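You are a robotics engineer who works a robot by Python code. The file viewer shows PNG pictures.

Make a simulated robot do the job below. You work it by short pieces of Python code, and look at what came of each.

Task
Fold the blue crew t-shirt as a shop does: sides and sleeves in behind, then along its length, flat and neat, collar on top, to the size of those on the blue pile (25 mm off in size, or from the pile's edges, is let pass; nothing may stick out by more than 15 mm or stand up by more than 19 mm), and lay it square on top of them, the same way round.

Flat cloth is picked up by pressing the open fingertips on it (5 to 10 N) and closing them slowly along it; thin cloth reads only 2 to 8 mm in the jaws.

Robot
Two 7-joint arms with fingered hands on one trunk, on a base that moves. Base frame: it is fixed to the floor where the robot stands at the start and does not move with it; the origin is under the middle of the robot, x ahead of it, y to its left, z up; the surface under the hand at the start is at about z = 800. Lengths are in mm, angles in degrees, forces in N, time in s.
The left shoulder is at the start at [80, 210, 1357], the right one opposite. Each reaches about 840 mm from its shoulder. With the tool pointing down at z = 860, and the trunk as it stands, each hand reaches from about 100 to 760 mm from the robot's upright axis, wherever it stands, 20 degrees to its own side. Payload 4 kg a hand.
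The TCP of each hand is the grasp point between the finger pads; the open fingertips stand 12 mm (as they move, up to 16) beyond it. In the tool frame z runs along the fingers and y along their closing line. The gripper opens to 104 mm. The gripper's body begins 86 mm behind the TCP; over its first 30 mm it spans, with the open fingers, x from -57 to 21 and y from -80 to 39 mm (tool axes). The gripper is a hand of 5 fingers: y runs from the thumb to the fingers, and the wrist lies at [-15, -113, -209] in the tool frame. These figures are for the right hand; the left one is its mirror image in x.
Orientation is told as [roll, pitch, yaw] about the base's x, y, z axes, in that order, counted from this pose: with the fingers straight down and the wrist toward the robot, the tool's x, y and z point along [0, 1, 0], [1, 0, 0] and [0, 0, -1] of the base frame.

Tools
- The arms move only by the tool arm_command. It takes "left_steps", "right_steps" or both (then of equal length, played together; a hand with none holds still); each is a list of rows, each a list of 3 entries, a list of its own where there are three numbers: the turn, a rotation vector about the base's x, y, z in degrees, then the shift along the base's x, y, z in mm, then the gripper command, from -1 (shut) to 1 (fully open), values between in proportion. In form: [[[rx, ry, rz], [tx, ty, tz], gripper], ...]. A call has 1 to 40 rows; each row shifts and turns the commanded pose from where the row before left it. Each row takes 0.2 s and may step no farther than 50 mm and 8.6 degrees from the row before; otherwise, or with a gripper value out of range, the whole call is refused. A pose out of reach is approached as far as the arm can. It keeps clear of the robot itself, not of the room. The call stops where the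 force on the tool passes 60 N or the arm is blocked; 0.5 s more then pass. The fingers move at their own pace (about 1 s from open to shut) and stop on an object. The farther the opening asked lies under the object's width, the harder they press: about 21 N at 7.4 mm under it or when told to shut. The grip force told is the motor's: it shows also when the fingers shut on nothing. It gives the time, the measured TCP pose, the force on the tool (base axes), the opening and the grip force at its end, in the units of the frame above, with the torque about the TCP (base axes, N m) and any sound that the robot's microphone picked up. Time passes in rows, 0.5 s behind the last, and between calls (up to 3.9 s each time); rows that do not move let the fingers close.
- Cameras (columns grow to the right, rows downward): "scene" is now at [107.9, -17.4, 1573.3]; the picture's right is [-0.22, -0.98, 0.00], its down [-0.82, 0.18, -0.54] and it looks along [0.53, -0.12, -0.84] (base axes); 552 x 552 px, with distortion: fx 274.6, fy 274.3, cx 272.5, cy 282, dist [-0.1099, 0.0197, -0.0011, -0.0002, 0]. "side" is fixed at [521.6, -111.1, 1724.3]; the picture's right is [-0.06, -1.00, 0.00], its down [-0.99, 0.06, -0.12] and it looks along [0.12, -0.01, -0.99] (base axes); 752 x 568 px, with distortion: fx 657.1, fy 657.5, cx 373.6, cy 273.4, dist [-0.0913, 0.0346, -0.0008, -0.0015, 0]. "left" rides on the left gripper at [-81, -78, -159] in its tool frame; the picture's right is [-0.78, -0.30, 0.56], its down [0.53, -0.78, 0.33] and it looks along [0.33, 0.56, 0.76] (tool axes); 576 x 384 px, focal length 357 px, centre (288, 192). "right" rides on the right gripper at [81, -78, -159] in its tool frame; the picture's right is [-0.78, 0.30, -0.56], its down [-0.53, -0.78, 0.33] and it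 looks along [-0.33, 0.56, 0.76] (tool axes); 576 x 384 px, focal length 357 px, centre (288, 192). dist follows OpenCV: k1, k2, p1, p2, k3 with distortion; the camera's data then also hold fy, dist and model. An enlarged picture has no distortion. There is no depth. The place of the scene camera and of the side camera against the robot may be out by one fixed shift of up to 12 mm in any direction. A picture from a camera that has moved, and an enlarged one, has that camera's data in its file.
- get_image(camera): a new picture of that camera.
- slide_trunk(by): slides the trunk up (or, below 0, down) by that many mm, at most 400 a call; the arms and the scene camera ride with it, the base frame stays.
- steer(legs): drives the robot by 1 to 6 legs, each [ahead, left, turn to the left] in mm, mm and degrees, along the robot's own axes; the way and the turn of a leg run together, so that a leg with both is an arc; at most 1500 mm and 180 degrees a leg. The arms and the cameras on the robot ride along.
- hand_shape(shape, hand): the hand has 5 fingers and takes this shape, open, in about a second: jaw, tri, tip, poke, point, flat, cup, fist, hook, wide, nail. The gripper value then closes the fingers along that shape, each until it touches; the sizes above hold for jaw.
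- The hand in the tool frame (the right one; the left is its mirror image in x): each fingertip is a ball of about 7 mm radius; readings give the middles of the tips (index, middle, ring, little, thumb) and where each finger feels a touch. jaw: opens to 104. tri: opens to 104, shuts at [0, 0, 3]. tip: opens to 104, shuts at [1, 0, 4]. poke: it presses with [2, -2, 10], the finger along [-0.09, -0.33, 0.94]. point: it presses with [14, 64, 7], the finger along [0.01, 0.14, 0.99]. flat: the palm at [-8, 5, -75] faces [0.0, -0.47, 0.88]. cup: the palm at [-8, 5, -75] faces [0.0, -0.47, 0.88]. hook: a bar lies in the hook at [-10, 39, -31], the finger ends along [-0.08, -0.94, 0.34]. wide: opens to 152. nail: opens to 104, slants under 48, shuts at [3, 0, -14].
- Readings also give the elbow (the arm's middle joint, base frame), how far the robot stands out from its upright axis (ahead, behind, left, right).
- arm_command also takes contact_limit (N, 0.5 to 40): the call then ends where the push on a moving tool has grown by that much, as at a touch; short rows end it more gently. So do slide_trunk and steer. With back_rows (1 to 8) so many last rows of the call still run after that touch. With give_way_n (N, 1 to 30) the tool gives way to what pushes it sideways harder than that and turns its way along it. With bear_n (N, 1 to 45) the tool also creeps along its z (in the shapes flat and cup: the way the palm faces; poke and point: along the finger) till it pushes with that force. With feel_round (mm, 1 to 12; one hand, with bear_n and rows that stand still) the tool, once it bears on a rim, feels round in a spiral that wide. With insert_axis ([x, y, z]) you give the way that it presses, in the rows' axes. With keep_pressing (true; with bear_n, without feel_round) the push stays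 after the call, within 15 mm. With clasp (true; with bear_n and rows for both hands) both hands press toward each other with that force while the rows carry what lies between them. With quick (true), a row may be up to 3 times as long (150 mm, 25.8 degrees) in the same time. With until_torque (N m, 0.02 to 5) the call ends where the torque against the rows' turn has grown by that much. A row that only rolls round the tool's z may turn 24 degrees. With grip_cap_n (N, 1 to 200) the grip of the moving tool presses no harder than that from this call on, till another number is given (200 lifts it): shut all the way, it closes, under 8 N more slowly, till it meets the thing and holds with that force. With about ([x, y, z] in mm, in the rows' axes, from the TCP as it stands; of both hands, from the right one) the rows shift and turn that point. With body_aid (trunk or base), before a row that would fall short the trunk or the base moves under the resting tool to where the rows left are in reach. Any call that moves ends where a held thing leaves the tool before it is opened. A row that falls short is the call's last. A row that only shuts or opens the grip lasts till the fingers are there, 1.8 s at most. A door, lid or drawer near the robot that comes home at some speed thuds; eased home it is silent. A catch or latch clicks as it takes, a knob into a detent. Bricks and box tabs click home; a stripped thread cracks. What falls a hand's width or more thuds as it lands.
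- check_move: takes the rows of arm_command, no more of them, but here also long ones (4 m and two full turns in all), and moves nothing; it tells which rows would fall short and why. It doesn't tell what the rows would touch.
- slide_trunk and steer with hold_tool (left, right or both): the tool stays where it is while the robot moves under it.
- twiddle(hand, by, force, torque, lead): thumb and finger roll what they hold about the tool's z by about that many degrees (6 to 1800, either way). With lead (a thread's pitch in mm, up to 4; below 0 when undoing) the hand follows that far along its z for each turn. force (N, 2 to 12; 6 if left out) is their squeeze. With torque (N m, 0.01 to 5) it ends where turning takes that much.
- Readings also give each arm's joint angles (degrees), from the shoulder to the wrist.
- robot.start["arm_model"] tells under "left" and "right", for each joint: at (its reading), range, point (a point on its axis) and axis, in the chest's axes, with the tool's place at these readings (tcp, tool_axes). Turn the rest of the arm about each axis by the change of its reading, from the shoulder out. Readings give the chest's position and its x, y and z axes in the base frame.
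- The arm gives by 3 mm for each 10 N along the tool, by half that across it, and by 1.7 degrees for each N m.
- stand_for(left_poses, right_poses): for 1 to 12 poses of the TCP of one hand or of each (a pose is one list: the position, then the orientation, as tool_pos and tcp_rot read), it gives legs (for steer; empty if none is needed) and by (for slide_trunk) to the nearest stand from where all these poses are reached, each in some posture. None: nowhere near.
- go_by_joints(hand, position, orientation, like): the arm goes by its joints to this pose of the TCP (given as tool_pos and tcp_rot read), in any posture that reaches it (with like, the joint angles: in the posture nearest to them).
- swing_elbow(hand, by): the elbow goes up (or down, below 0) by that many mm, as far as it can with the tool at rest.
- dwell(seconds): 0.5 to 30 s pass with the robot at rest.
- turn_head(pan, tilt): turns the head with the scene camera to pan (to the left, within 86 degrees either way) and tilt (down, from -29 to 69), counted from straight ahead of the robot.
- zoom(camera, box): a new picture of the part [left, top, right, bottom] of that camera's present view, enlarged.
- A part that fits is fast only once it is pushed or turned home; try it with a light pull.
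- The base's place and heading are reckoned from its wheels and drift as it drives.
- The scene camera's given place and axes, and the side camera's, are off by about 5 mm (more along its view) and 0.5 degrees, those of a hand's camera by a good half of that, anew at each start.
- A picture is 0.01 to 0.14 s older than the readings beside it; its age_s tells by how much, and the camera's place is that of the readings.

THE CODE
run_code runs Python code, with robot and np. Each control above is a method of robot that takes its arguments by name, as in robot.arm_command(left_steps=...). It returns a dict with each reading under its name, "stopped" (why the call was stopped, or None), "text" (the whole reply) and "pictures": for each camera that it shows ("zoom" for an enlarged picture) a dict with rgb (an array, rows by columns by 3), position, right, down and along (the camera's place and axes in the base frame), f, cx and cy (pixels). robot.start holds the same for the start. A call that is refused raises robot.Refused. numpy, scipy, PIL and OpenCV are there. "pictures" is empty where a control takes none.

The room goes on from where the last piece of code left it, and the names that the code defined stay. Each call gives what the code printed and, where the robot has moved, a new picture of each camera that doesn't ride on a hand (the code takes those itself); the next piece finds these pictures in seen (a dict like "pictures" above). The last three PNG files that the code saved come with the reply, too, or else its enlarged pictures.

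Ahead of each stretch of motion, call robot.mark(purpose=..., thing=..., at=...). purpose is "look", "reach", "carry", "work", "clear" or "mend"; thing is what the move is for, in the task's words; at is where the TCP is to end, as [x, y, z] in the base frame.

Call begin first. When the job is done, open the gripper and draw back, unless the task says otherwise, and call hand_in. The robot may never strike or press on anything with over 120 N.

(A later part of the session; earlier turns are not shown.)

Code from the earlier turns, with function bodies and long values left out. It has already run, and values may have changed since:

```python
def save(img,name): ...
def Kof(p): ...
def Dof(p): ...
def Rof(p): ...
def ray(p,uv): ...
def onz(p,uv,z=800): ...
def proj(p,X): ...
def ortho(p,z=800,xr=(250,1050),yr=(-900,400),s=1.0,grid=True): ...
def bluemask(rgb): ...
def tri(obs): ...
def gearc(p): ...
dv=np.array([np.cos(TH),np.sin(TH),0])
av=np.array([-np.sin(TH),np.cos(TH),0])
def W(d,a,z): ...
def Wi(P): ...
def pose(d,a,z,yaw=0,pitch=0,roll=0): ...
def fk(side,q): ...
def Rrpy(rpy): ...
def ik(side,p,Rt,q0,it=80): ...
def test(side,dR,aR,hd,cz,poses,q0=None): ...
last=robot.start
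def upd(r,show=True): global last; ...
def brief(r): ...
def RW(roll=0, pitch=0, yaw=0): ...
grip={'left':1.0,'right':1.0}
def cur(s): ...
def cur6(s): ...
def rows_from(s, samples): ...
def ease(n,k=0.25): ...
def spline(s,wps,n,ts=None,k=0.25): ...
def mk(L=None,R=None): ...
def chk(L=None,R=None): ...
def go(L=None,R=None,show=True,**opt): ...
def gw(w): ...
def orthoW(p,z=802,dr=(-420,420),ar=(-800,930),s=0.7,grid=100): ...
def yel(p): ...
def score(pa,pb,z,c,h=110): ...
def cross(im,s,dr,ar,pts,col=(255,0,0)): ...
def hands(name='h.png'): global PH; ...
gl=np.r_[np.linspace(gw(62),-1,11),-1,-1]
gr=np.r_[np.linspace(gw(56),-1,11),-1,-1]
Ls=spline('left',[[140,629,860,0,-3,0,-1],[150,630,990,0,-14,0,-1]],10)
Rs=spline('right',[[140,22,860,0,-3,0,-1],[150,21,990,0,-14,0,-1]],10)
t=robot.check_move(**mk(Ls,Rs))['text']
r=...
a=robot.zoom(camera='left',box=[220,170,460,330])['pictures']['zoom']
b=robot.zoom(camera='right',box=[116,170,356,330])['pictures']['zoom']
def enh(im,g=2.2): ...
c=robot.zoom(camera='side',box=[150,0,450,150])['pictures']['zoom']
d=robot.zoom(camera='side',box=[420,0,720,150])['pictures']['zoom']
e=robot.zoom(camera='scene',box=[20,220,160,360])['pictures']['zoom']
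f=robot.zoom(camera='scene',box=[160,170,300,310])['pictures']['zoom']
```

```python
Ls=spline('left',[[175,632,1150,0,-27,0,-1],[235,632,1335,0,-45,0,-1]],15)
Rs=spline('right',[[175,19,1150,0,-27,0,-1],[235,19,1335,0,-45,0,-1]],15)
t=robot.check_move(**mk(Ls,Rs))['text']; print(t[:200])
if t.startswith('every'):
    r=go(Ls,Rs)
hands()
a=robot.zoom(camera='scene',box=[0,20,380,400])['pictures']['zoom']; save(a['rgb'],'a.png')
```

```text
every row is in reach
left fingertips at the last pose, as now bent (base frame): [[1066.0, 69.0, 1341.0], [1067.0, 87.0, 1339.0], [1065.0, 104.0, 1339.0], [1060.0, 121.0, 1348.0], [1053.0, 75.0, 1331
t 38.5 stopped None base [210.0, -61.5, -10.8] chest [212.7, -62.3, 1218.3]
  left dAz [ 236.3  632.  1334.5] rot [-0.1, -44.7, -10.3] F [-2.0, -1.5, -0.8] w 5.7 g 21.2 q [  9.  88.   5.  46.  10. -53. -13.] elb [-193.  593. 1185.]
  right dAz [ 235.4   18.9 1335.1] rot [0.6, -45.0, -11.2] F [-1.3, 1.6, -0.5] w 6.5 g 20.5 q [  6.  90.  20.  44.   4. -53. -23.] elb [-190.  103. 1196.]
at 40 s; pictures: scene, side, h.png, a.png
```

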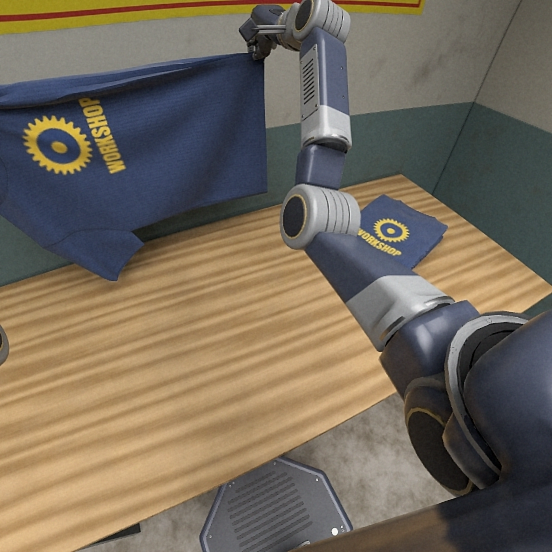

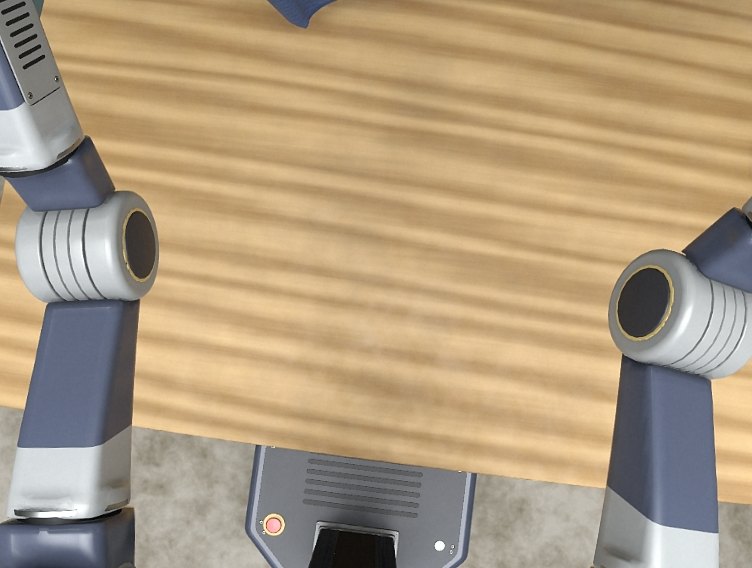

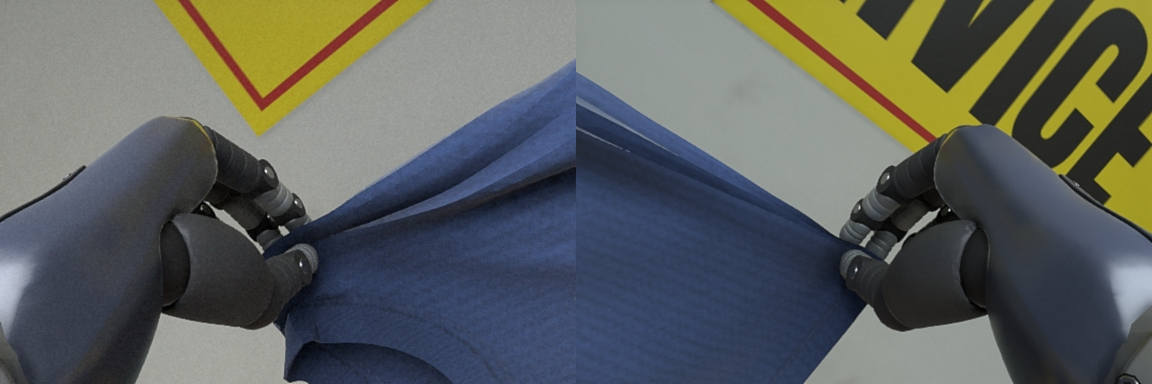

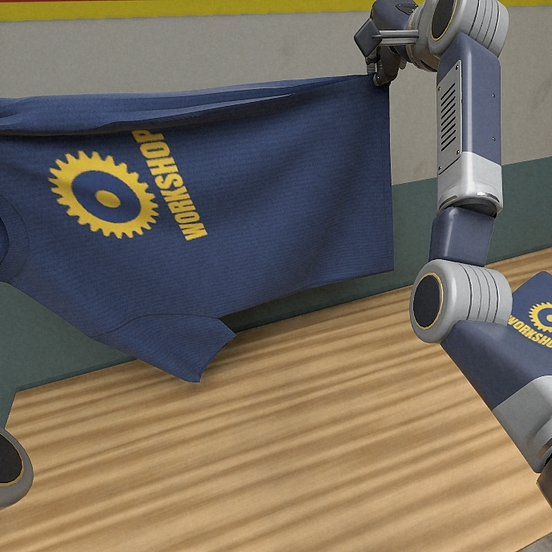

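```python
Pc=robot.get_image(camera='scene')['pictures']['scene']; Ps=robot.get_image(camera='side')['pictures']['side']
def lowest(p,box):
    m=bluemask(p['rgb'])[box[1]:box[3],box[0]:box[2]]; ys,xs=np.nonzero(m); i=ys.argmax(); return (xs[ys==ys.max()].mean()+box[0],ys.max()+box[1])
u1=lowest(Pc,(60,230,200,300)); u2=lowest(Ps,(200,0,420,80)); print(u1,u2)
print(Wi(tri([(Pc,u1),(Ps,u2)])+np.array([3,1,0])))
a=robot.zoom(camera='scene',box=[20,180,200,320])['pictures']['zoom']; save(a['rgb'],'a.png')
def laypath(a_):
    return [[225,a_,1295,0,-45,0,-1],[150,a_,1225,0,-44,0,-1],[0,a_,1085,0,-40,0,-1],[-150,a_,945,0,-35,0,-1],[-260,a_,850,0,-30,0,-1],[-295,a_,822,0,-30,0,-1]]
t=chk(spline('left',laypath(632),30),spline('right',laypath(19),30))
```

```text
(np.float64(112.5), np.int64(279)) (np.float64(303.5), np.int64(26))
[[177.8 503.  875.6]]
left_steps 30 max step 32.7 mm 1.5 deg
right_steps 30 max step 32.9 mm 1.5 deg
every row is in reach
left fingertips at the last pose, as now bent (base frame): [[545.0, 166.0, 825.0], [547.0, 185.0, 825.0], [544.0, 202.0, 825.0], [541.0, 219.0, 836.0], [530.0, 174.0, 821.0]]
right fingertips at the last pose, as now bent (base frame): [[433.0, -423.0, 825.0], [430.0, -439.0, 825.0], [420.0, -454.0, 826.0], [412.0, -469.0, 837.0], [417.0, -425.0, 821.0]]
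at 47 s; pictures: scene, side, a.png
```

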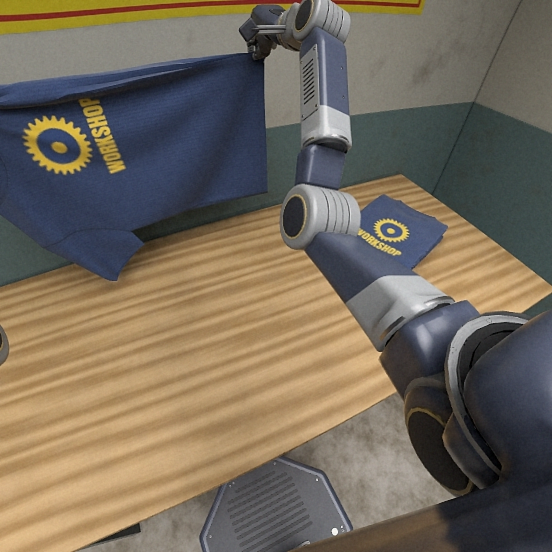

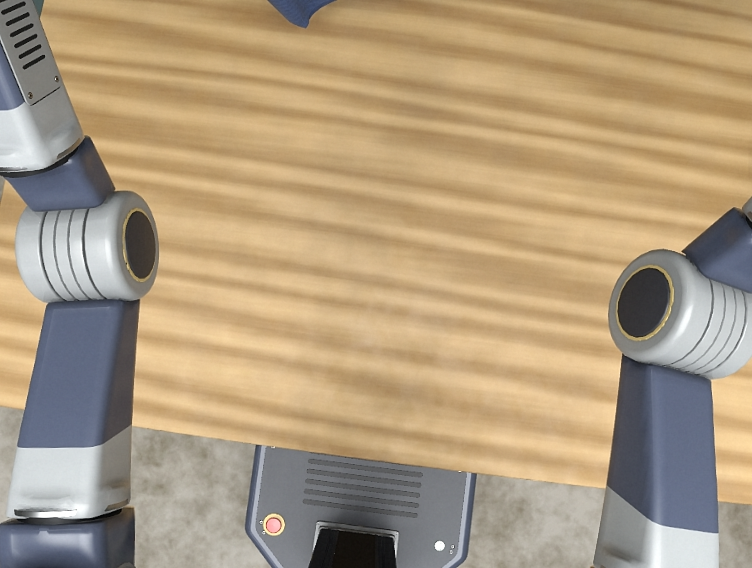

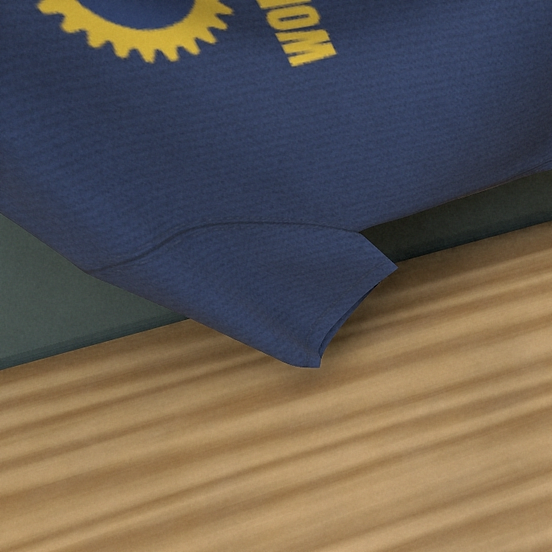

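```python
robot.mark(purpose='work',thing='blue crew t-shirt, lay it face down with the first side folded in',at=W(-310,19,822).tolist())
def p1(a_): return [[255,a_,1285,0,-45,0,-1],[215,a_,1252,0,-45,0,-1],[130,a_,1243,0,-45,0,-1],[40,a_,1215,0,-44,0,-1]]
Ls=spline('left',p1(632),14);Rs=spline('right',p1(19),14)
t=robot.check_move(**mk(Ls,Rs))['text']; print(t[:30])
if t.startswith('every'):
    r=go(Ls,Rs)
    r=upd(robot.turn_head(pan=0,tilt=58),False)
```

```text
every row is in reach
left fin
t 50.9 stopped None base [210.0, -61.5, -10.8] chest [211.8, -62.1, 1218.3]
  left dAz [  38.9  631.5 1215.4] rot [-0.2, -44.6, -10.7] F [-1.1, -1.7, -0.9] w 5.7 g 21.3 q [ 12.  49.   8. 108.  16. -77. -13.] elb [-281.  588. 1004.]
  right dAz [  39.9   19.1 1214.5] rot [0.1, -44.3, -10.5] F [1.3, 2.1, 0.5] w 6.5 g 20.7 q [  0.  53.  28. 105.  13. -81. -27.] elb [-260.  136. 1024.]
at 53 s; pictures: scene, side
```

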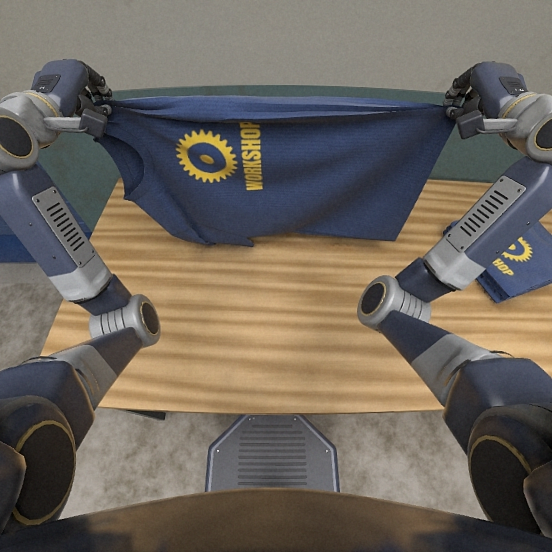

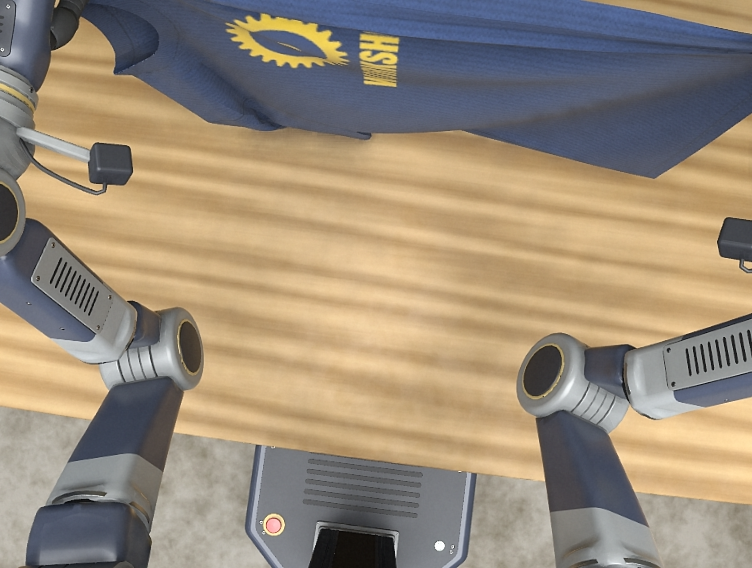

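```python
a=robot.zoom(camera='scene',box=[140,170,290,290])['pictures']['zoom']
b=robot.zoom(camera='side',box=[180,40,420,200])['pictures']['zoom']
save(enh(a['rgb'],1.6),'a.png');save(enh(b['rgb'],1.6),'b.png')
hands()
print(Wi(tri([(seen['scene'],(253,245)),(seen['side'],(369,138))])),Wi(tri([(seen['scene'],(396,240)),(seen['side'],(655,178))])))
```

```text
[[ 45.5 393.  819.8]] [[ 26.1  -2.6 867.9]]
at 59 s; pictures: a.png, b.png, h.png
```

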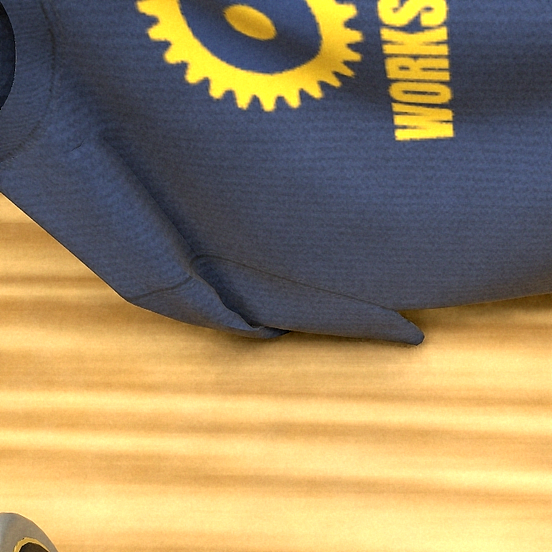

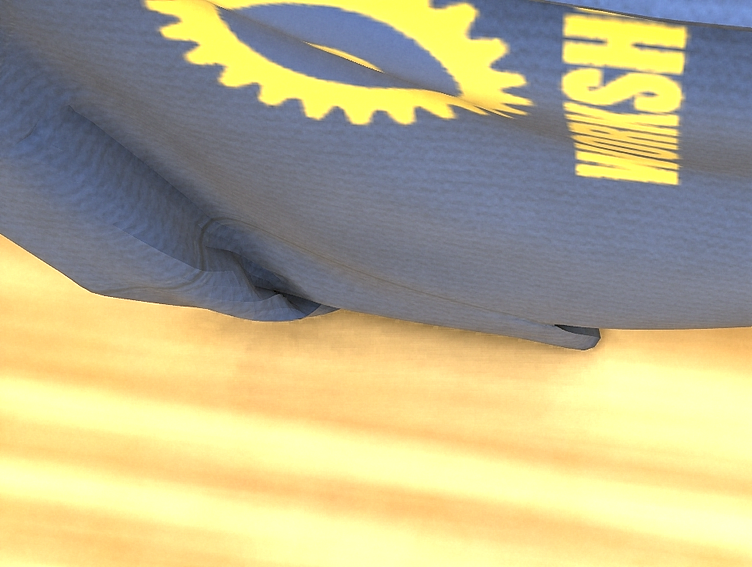

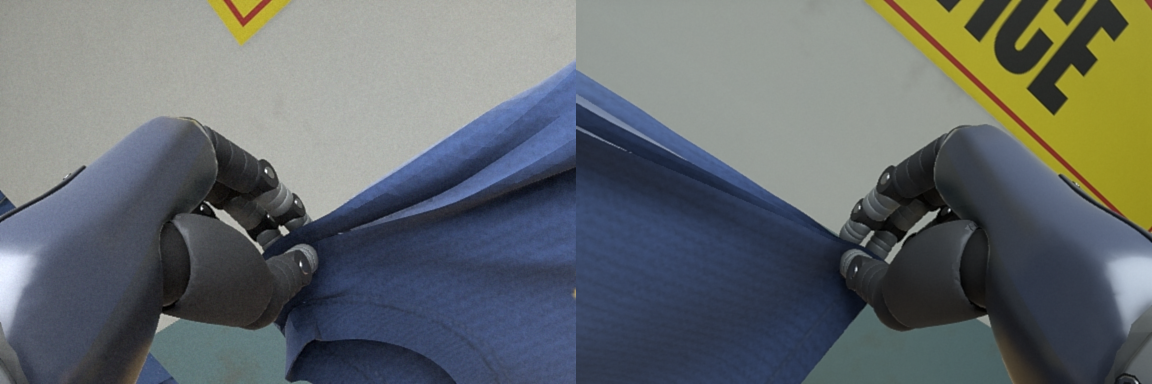

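```python
def p2(a_): return [[18,a_,1150,0,-43,0,-1],[-65,a_,1070,0,-40,0,-1],[-195,a_,965,0,-34,0,-1],[-305,a_,875,0,-27,0,-1]]
Ls=spline('left',p2(632),22);Rs=spline('right',p2(19),22)
t=robot.check_move(**mk(Ls,Rs))['text']; print(t[:30])
if t.startswith('every'):
    r=go(Ls,Rs)
hands()
```

```text
every row is in reach
left fin
t 69.2 stopped None base [210.0, -61.5, -10.8] chest [210.0, -61.8, 1218.5]
  left dAz [-305.8  632.2  875.5] rot [0.2, -27.2, -11.1] F [-1.1, -2.4, -1.0] w 5.7 g 20.9 q [ 14. -57.  29. 127.  92. -37. -81.] elb [-741.  475. 1070.]
  right dAz [-305.3   18.3  875.1] rot [-0.4, -26.9, -10.6] F [0.4, 1.5, -0.4] w 6.5 g 20.9 q [ 12. -54.  35. 125.  92. -40. -77.] elb [-733.  191. 1053.]
at 69 s; pictures: scene, side, h.png
```

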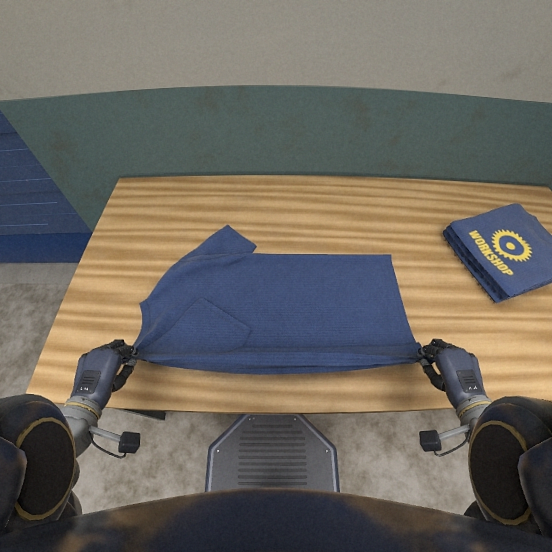

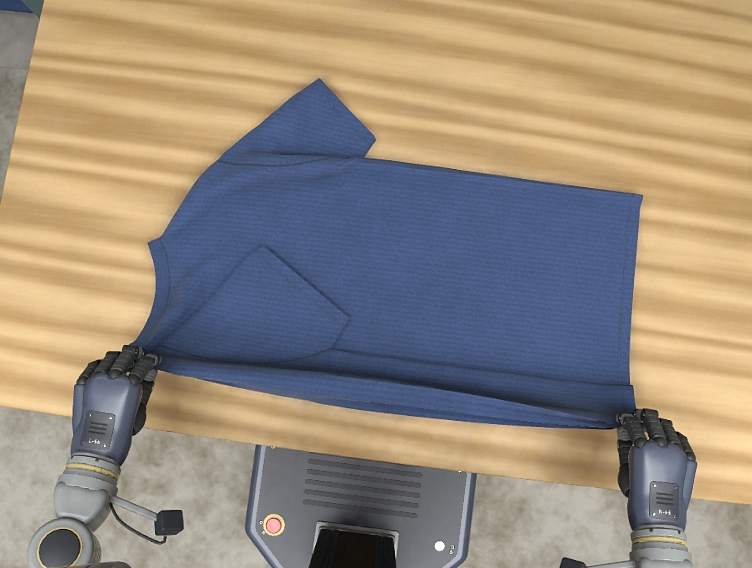

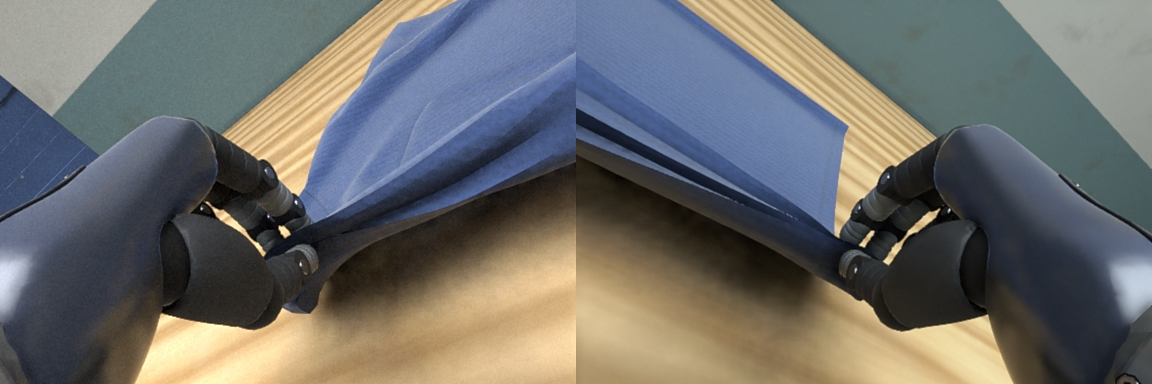

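```python
b=robot.zoom(camera='side',box=[110,280,400,450])['pictures']['zoom']
c=robot.zoom(camera='side',box=[380,300,670,470])['pictures']['zoom']
save(enh(np.vstack([b['rgb'][60:500],c['rgb'][60:500]]),1.6),'b.png')
a=robot.zoom(camera='scene',box=[110,290,270,400])['pictures']['zoom']
a2=robot.zoom(camera='scene',box=[270,290,430,400])['pictures']['zoom']
save(enh(np.hstack([a['rgb'],a2['rgb']]),1.6),'a.png')
save(orthoW(seen['side'],803,(-420,250),(-100,780),1.3,50),'o.png')
```

```text
at 69 s; pictures: b.png, a.png, o.png
```

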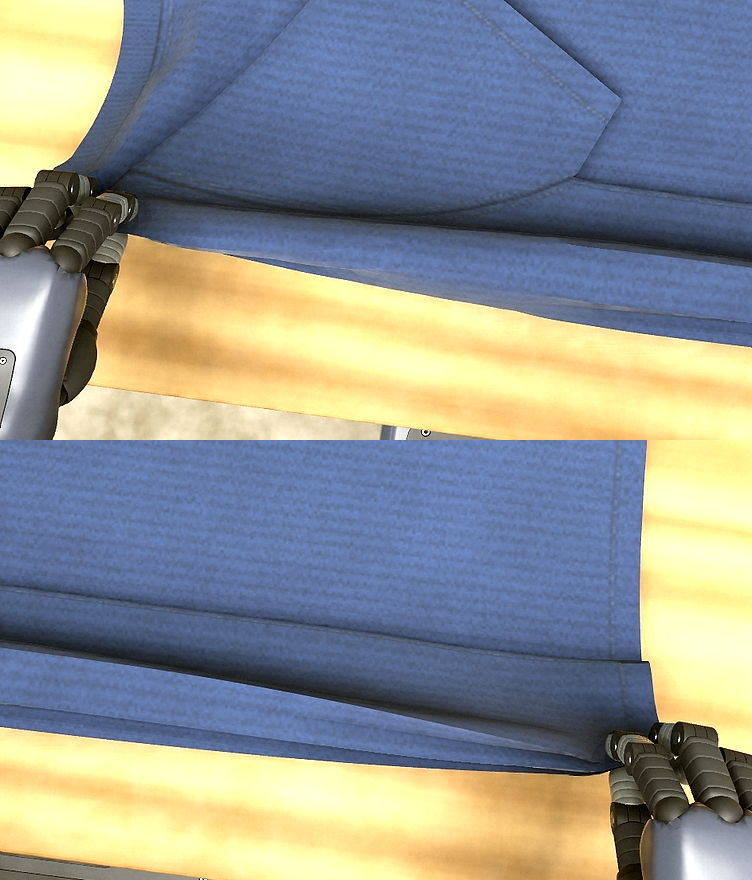

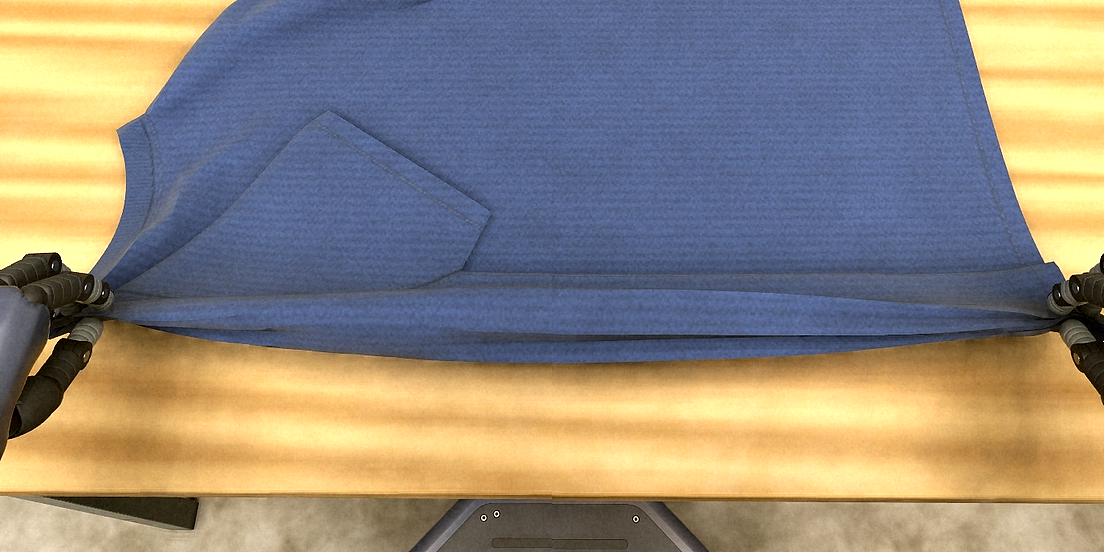

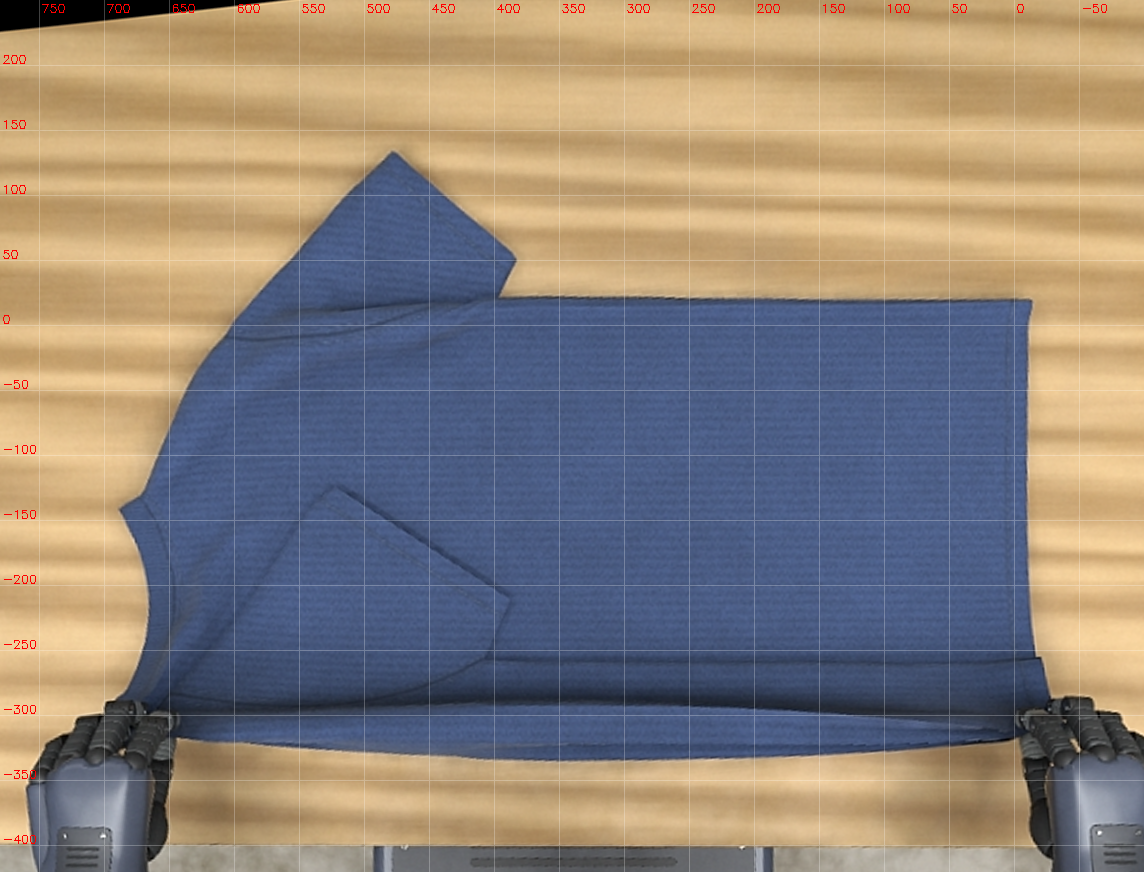

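```python
def p3(a_): return [[-318,a_,845,0,-28,0,-1],[-324,a_,819,0,-30,0,-1]]
Ls=spline('left',p3(631),6);Rs=spline('right',p3(20),6)
r=go(Ls,Rs)
robot.mark(purpose='clear',thing='blue crew t-shirt, first fold',at=W(-375,20,880).tolist())
def p4(a_): 
    g=gw(36)
    return np.array([[-324,a_,820,0,-30,0,gw(14)],[-325,a_,821,0,-30,0,gw(26)],[-328,a_,822,0,-30,0,g],[-336,a_,823,0,-30,0,g],[-348,a_,825,0,-29,0,g],[-362,a_,830,0,-27,0,g],[-373,a_,842,0,-24,0,g],[-377,a_,860,0,-21,0,g],[-376,a_,878,0,-18,0,g]])
t=robot.check_move(**mk(p4(631),p4(20)))['text']; print(t[:300])
if t.startswith('every'):
    r=go(p4(631),p4(20))
hands()
SOFF=4*dv-1*av+np.array([0,0,-13.])
def sidefix(p):
    q=dict(p); q['position']=np.array(p['position'])+SOFF; return q
def side(): return sidefix(robot.get_image(camera='side')['pictures']['side'])
Ps=side()
save(enh(orthoW(Ps,803,(-420,250),(-100,780),1.3,50),1.5),'o.png')
```

```text
t 71.3 stopped None base [210.0, -61.5, -10.8] chest [209.7, -61.8, 1217.8]
  left dAz [-324.   631.4  819. ] rot [-0.2, -29.8, -10.3] F [-1.2, -0.9, 0.3] w 5.7 g 20.4 q [  15.  -57.   25.  114.  111.  -37. -106.] elb [-739.  474. 1067.]
  right dAz [-324.4   20.3  819.9] rot [0.3, -30.0, -11.0] F [-0.9, 0.5, 1.9] w 6.7 g 21.2 q [  12.  -54.   31.  112.  111.  -40. -102.] elb [-735.  191. 1055.]
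left hand would fall short: row 7, 8, 9 (row 7: the arm would meet the robot's body; short by 3.0 mm and 1.0 degrees; another posture of the arm reaches the last pose; with body_aid the robot looks for a place from which the rows are in reach)
left fingertips at the last pose, as now bent (base fram
at 71 s; pictures: scene, side, h.png, o.png
```

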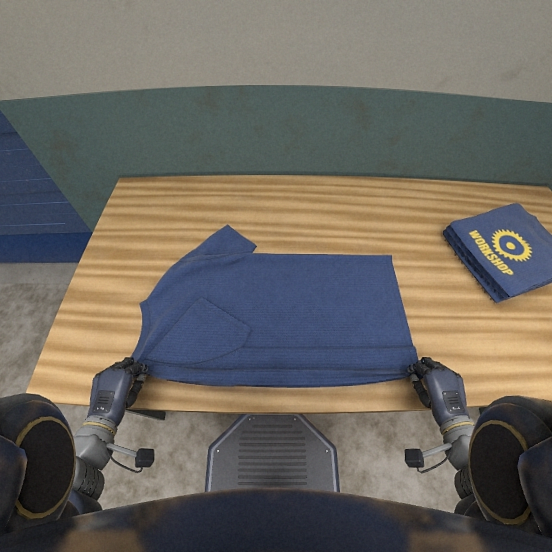

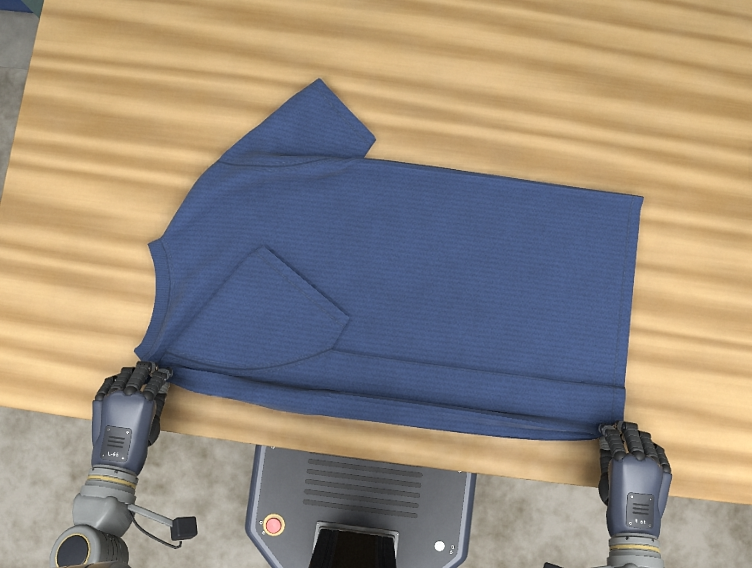

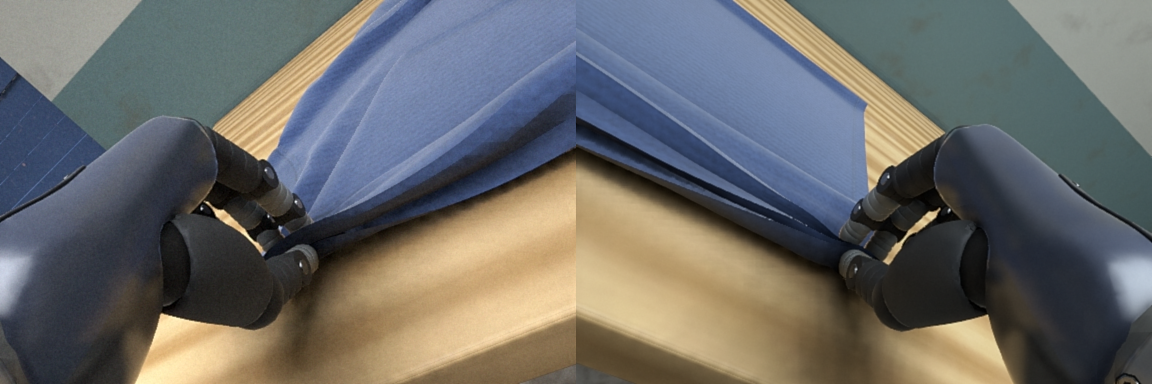

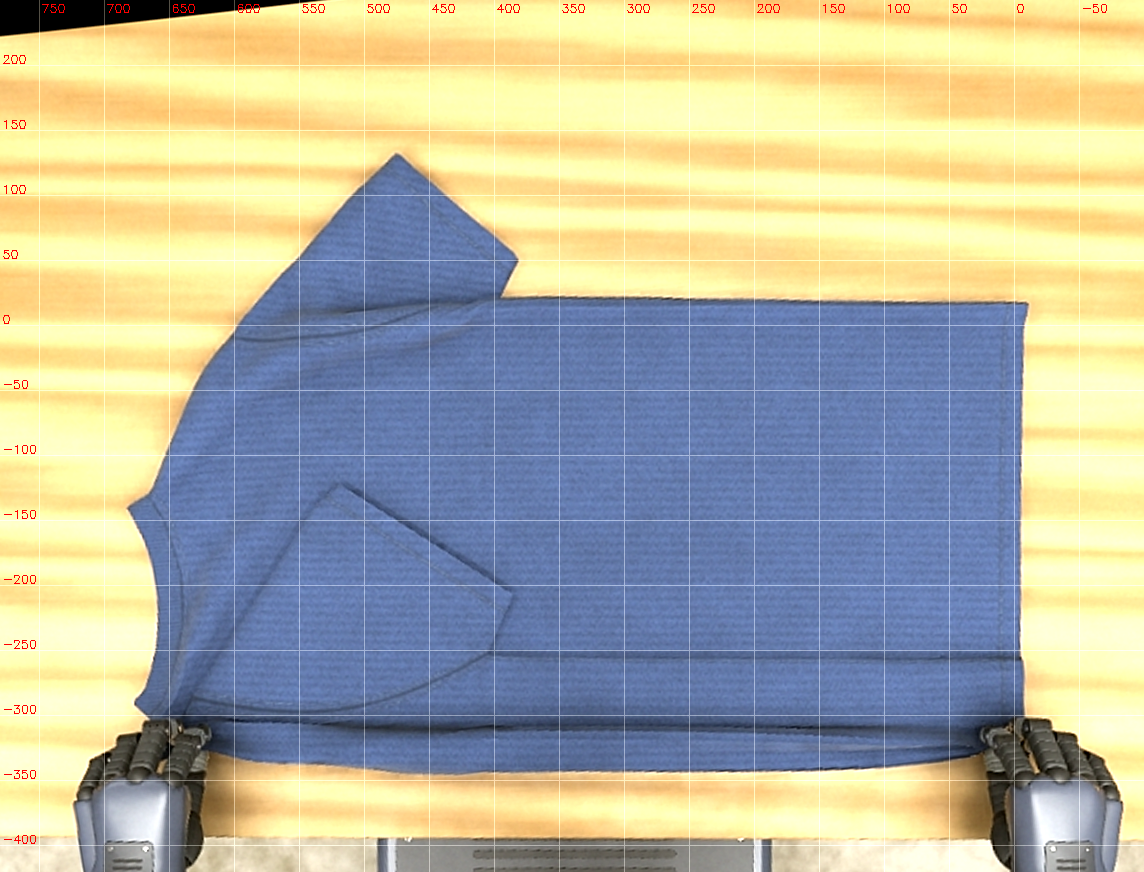

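```python
def p4(a_,sg): 
    g=gw(36)
    return np.array([[-324,a_,820,0,-30,0,gw(14)],[-325,a_,821,0,-30,0,gw(26)],[-328,a_,822,0,-29,0,g],[-336,a_,823,0,-27,0,g],[-347,a_+2*sg,825,0,-24,0,g],[-357,a_+5*sg,831,0,-20,0,g],[-363,a_+8*sg,845,0,-16,0,g],[-363,a_+10*sg,865,0,-12,0,g],[-358,a_+10*sg,885,0,-9,0,g]])
t=robot.check_move(**mk(p4(631,1),p4(20,-1)))['text']; print(t[:300])
if t.startswith('every'):
    robot.mark(purpose='clear',thing='blue crew t-shirt, first fold',at=W(-358,10,885).tolist())
    r=go(p4(631,1),p4(20,-1))
hands()
Ps=side()
save(enh(orthoW(Ps,803,(-420,250),(-100,780),1.3,50),1.5),'o.png')
```

```text
every row is in reach
left fingertips at the last pose, as now bent (base frame): [[486.0, 187.0, 881.0], [488.0, 206.0, 882.0], [485.0, 222.0, 884.0], [487.0, 238.0, 897.0], [471.0, 195.0, 884.0]]
right fingertips at the last pose, as now bent (base frame): [[370.0, -419.0, 882.0], [366.0, -436.0, 
t 73.7 stopped None base [210.0, -61.5, -10.8] chest [209.5, -61.7, 1218.6]
  left dAz [-358.5  641.5  884.8] rot [0.3, -9.0, -10.8] F [-0.7, -2.1, -1.1] w 36.8 g 0.0 q [ 13. -58.  40. 137.  68. -53. -52.] elb [-743.  476. 1074.]
  right dAz [-358.8   10.   884.9] rot [-0.1, -9.1, -10.4] F [-0.6, -0.5, 0.1] w 35.5 g 0.1 q [  6. -58.  48. 134.  72. -53. -50.] elb [-748.  169. 1070.]
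at 74 s; pictures: scene, side, h.png, o.png
```

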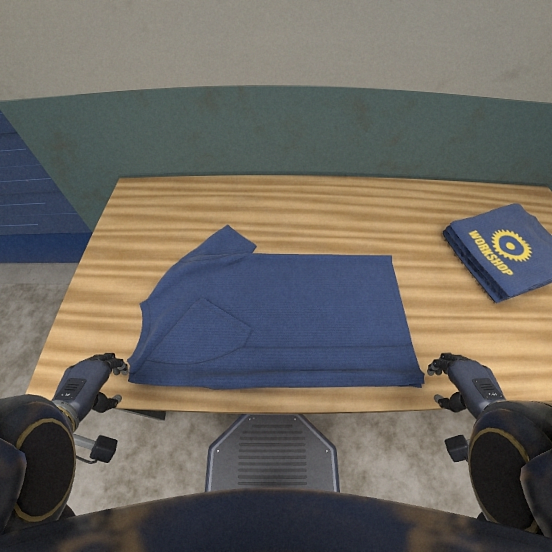

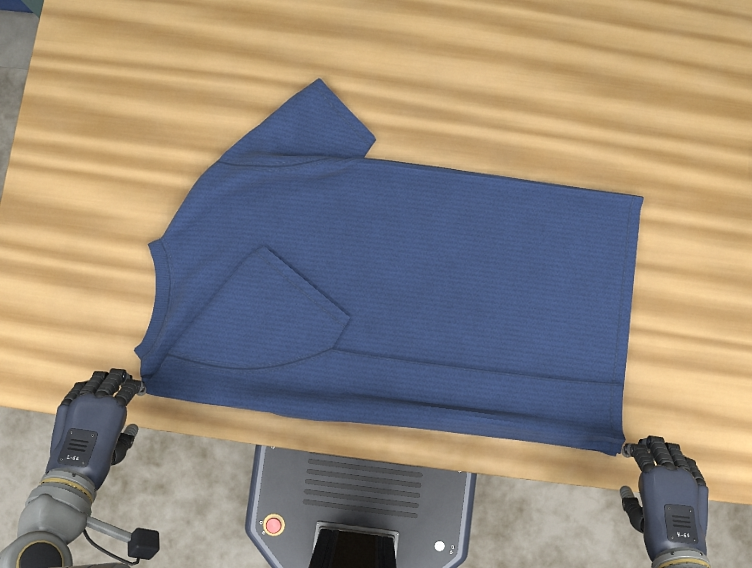

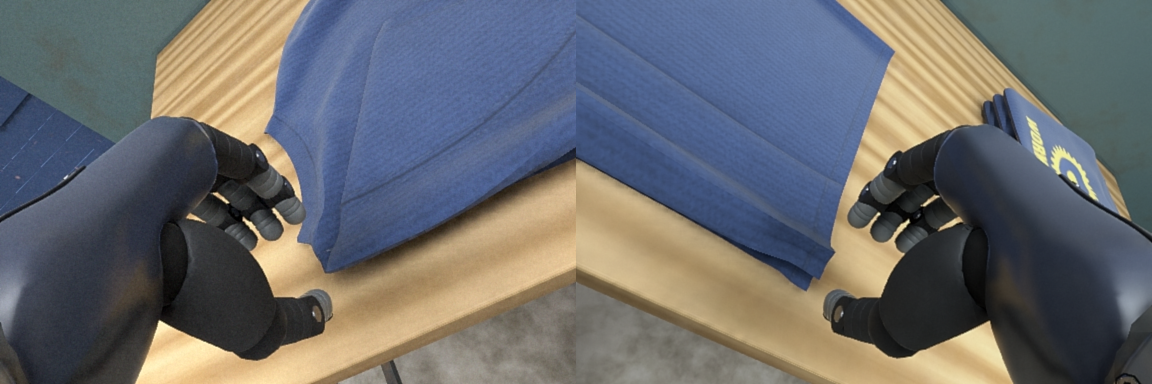

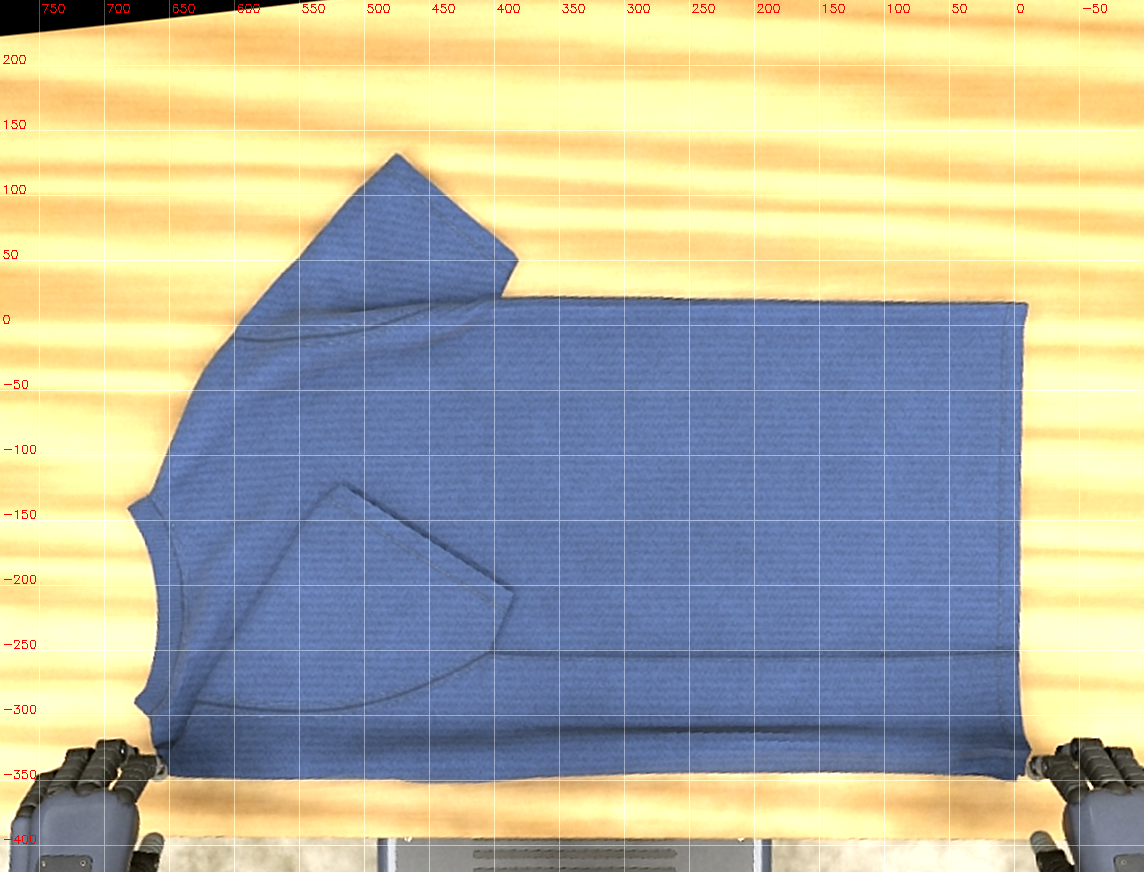

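```python
a=robot.zoom(camera='scene',box=[120,310,280,410])['pictures']['zoom']
a2=robot.zoom(camera='scene',box=[270,310,430,410])['pictures']['zoom']
save(enh(np.hstack([a['rgb'][100:450],a2['rgb'][100:450]]),1.6),'a.png')
b=robot.zoom(camera='left',box=[280,100,576,297])['pictures']['zoom']
c=robot.zoom(camera='right',box=[0,100,296,297])['pictures']['zoom']
save(np.hstack([b['rgb'],c['rgb']]),'h.png')
d=robot.zoom(camera='side',box=[130,60,400,260])['pictures']['zoom']
e=robot.zoom(camera='scene',box=[135,210,275,320])['pictures']['zoom']
save(enh(np.hstack([d['rgb'][:552],e['rgb']]),1.6),'b.png')
```

```text
at 74 s; pictures: a.png, h.png, b.png
```

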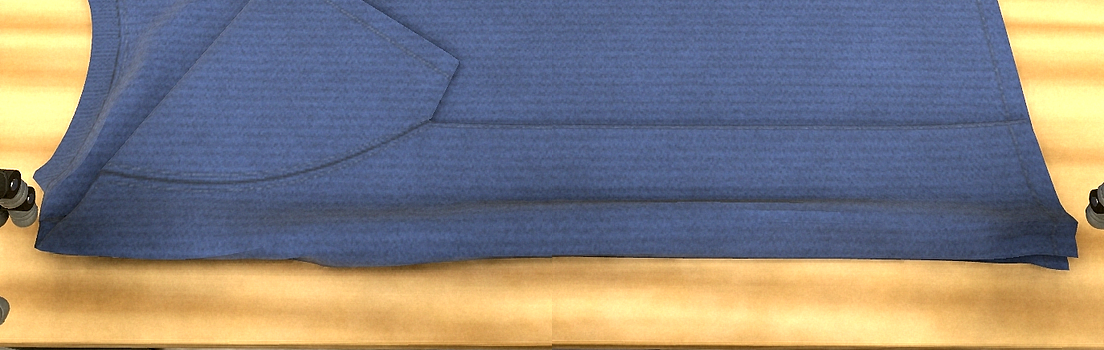

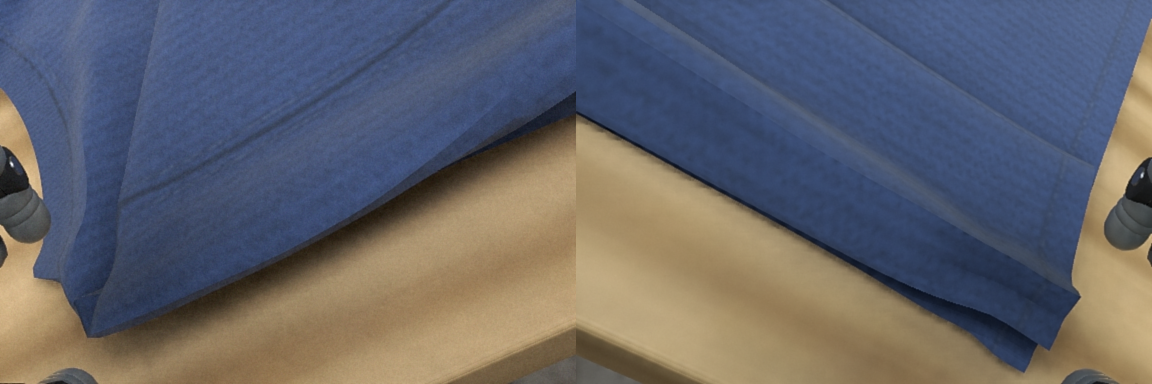

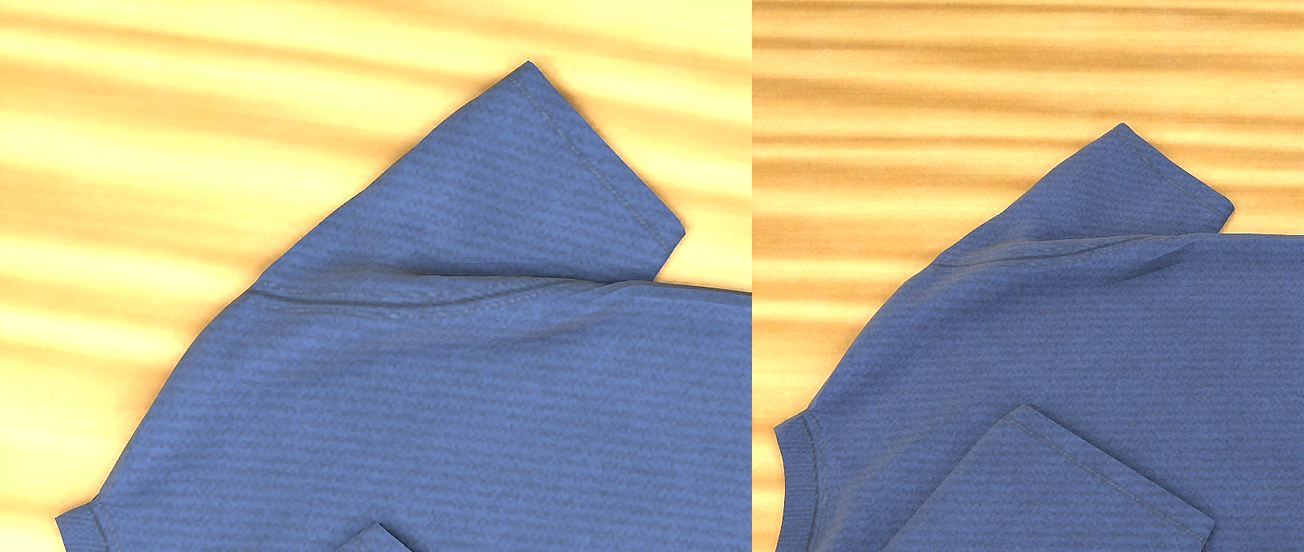

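```python
sz=sidefix(robot.zoom(camera='side',box=[540,370,660,460])['pictures']['zoom'])
sz2=sidefix(robot.zoom(camera='side',box=[110,320,230,410])['pictures']['zoom'])
save(enh(np.hstack([sz['rgb'],sz2['rgb']]),1.6),'a.png')
print('ridge end',Wi(tri([(c,(504,296)),(a2,(526,322))])))
print('upper fold end',Wi(tri([(c,(473,348)),(a2,(525,357))])))
print('lower fold end',Wi(tri([(c,(448,372)),(a2,(517,369))])))
print('seam end',Wi(tri([(c,(519,166)),(a2,(474,220))])))
print('sh fold end',Wi(tri([(b,(89,337)),(a,(35,347))])))
print('neck',Wi(tri([(b,(34,277)),(a,(33,277))])))
print('sh pt',Wi(tri([(b,(121,203)),(a,(103,271))])))
```

```text
ridge end [[-330.2    2.7  837.2]]
upper fold end [[-350.     5.2  829.9]]
lower fold end [[-354.8    5.   815.6]]
seam end [[-256.1    7.1  819. ]]
sh fold end [[-344.   653.   829.2]]
neck [[-293.4  678.8  808.2]]
sh pt [[-292.2  627.1  817.7]]
at 74 s; pictures: a.png
```

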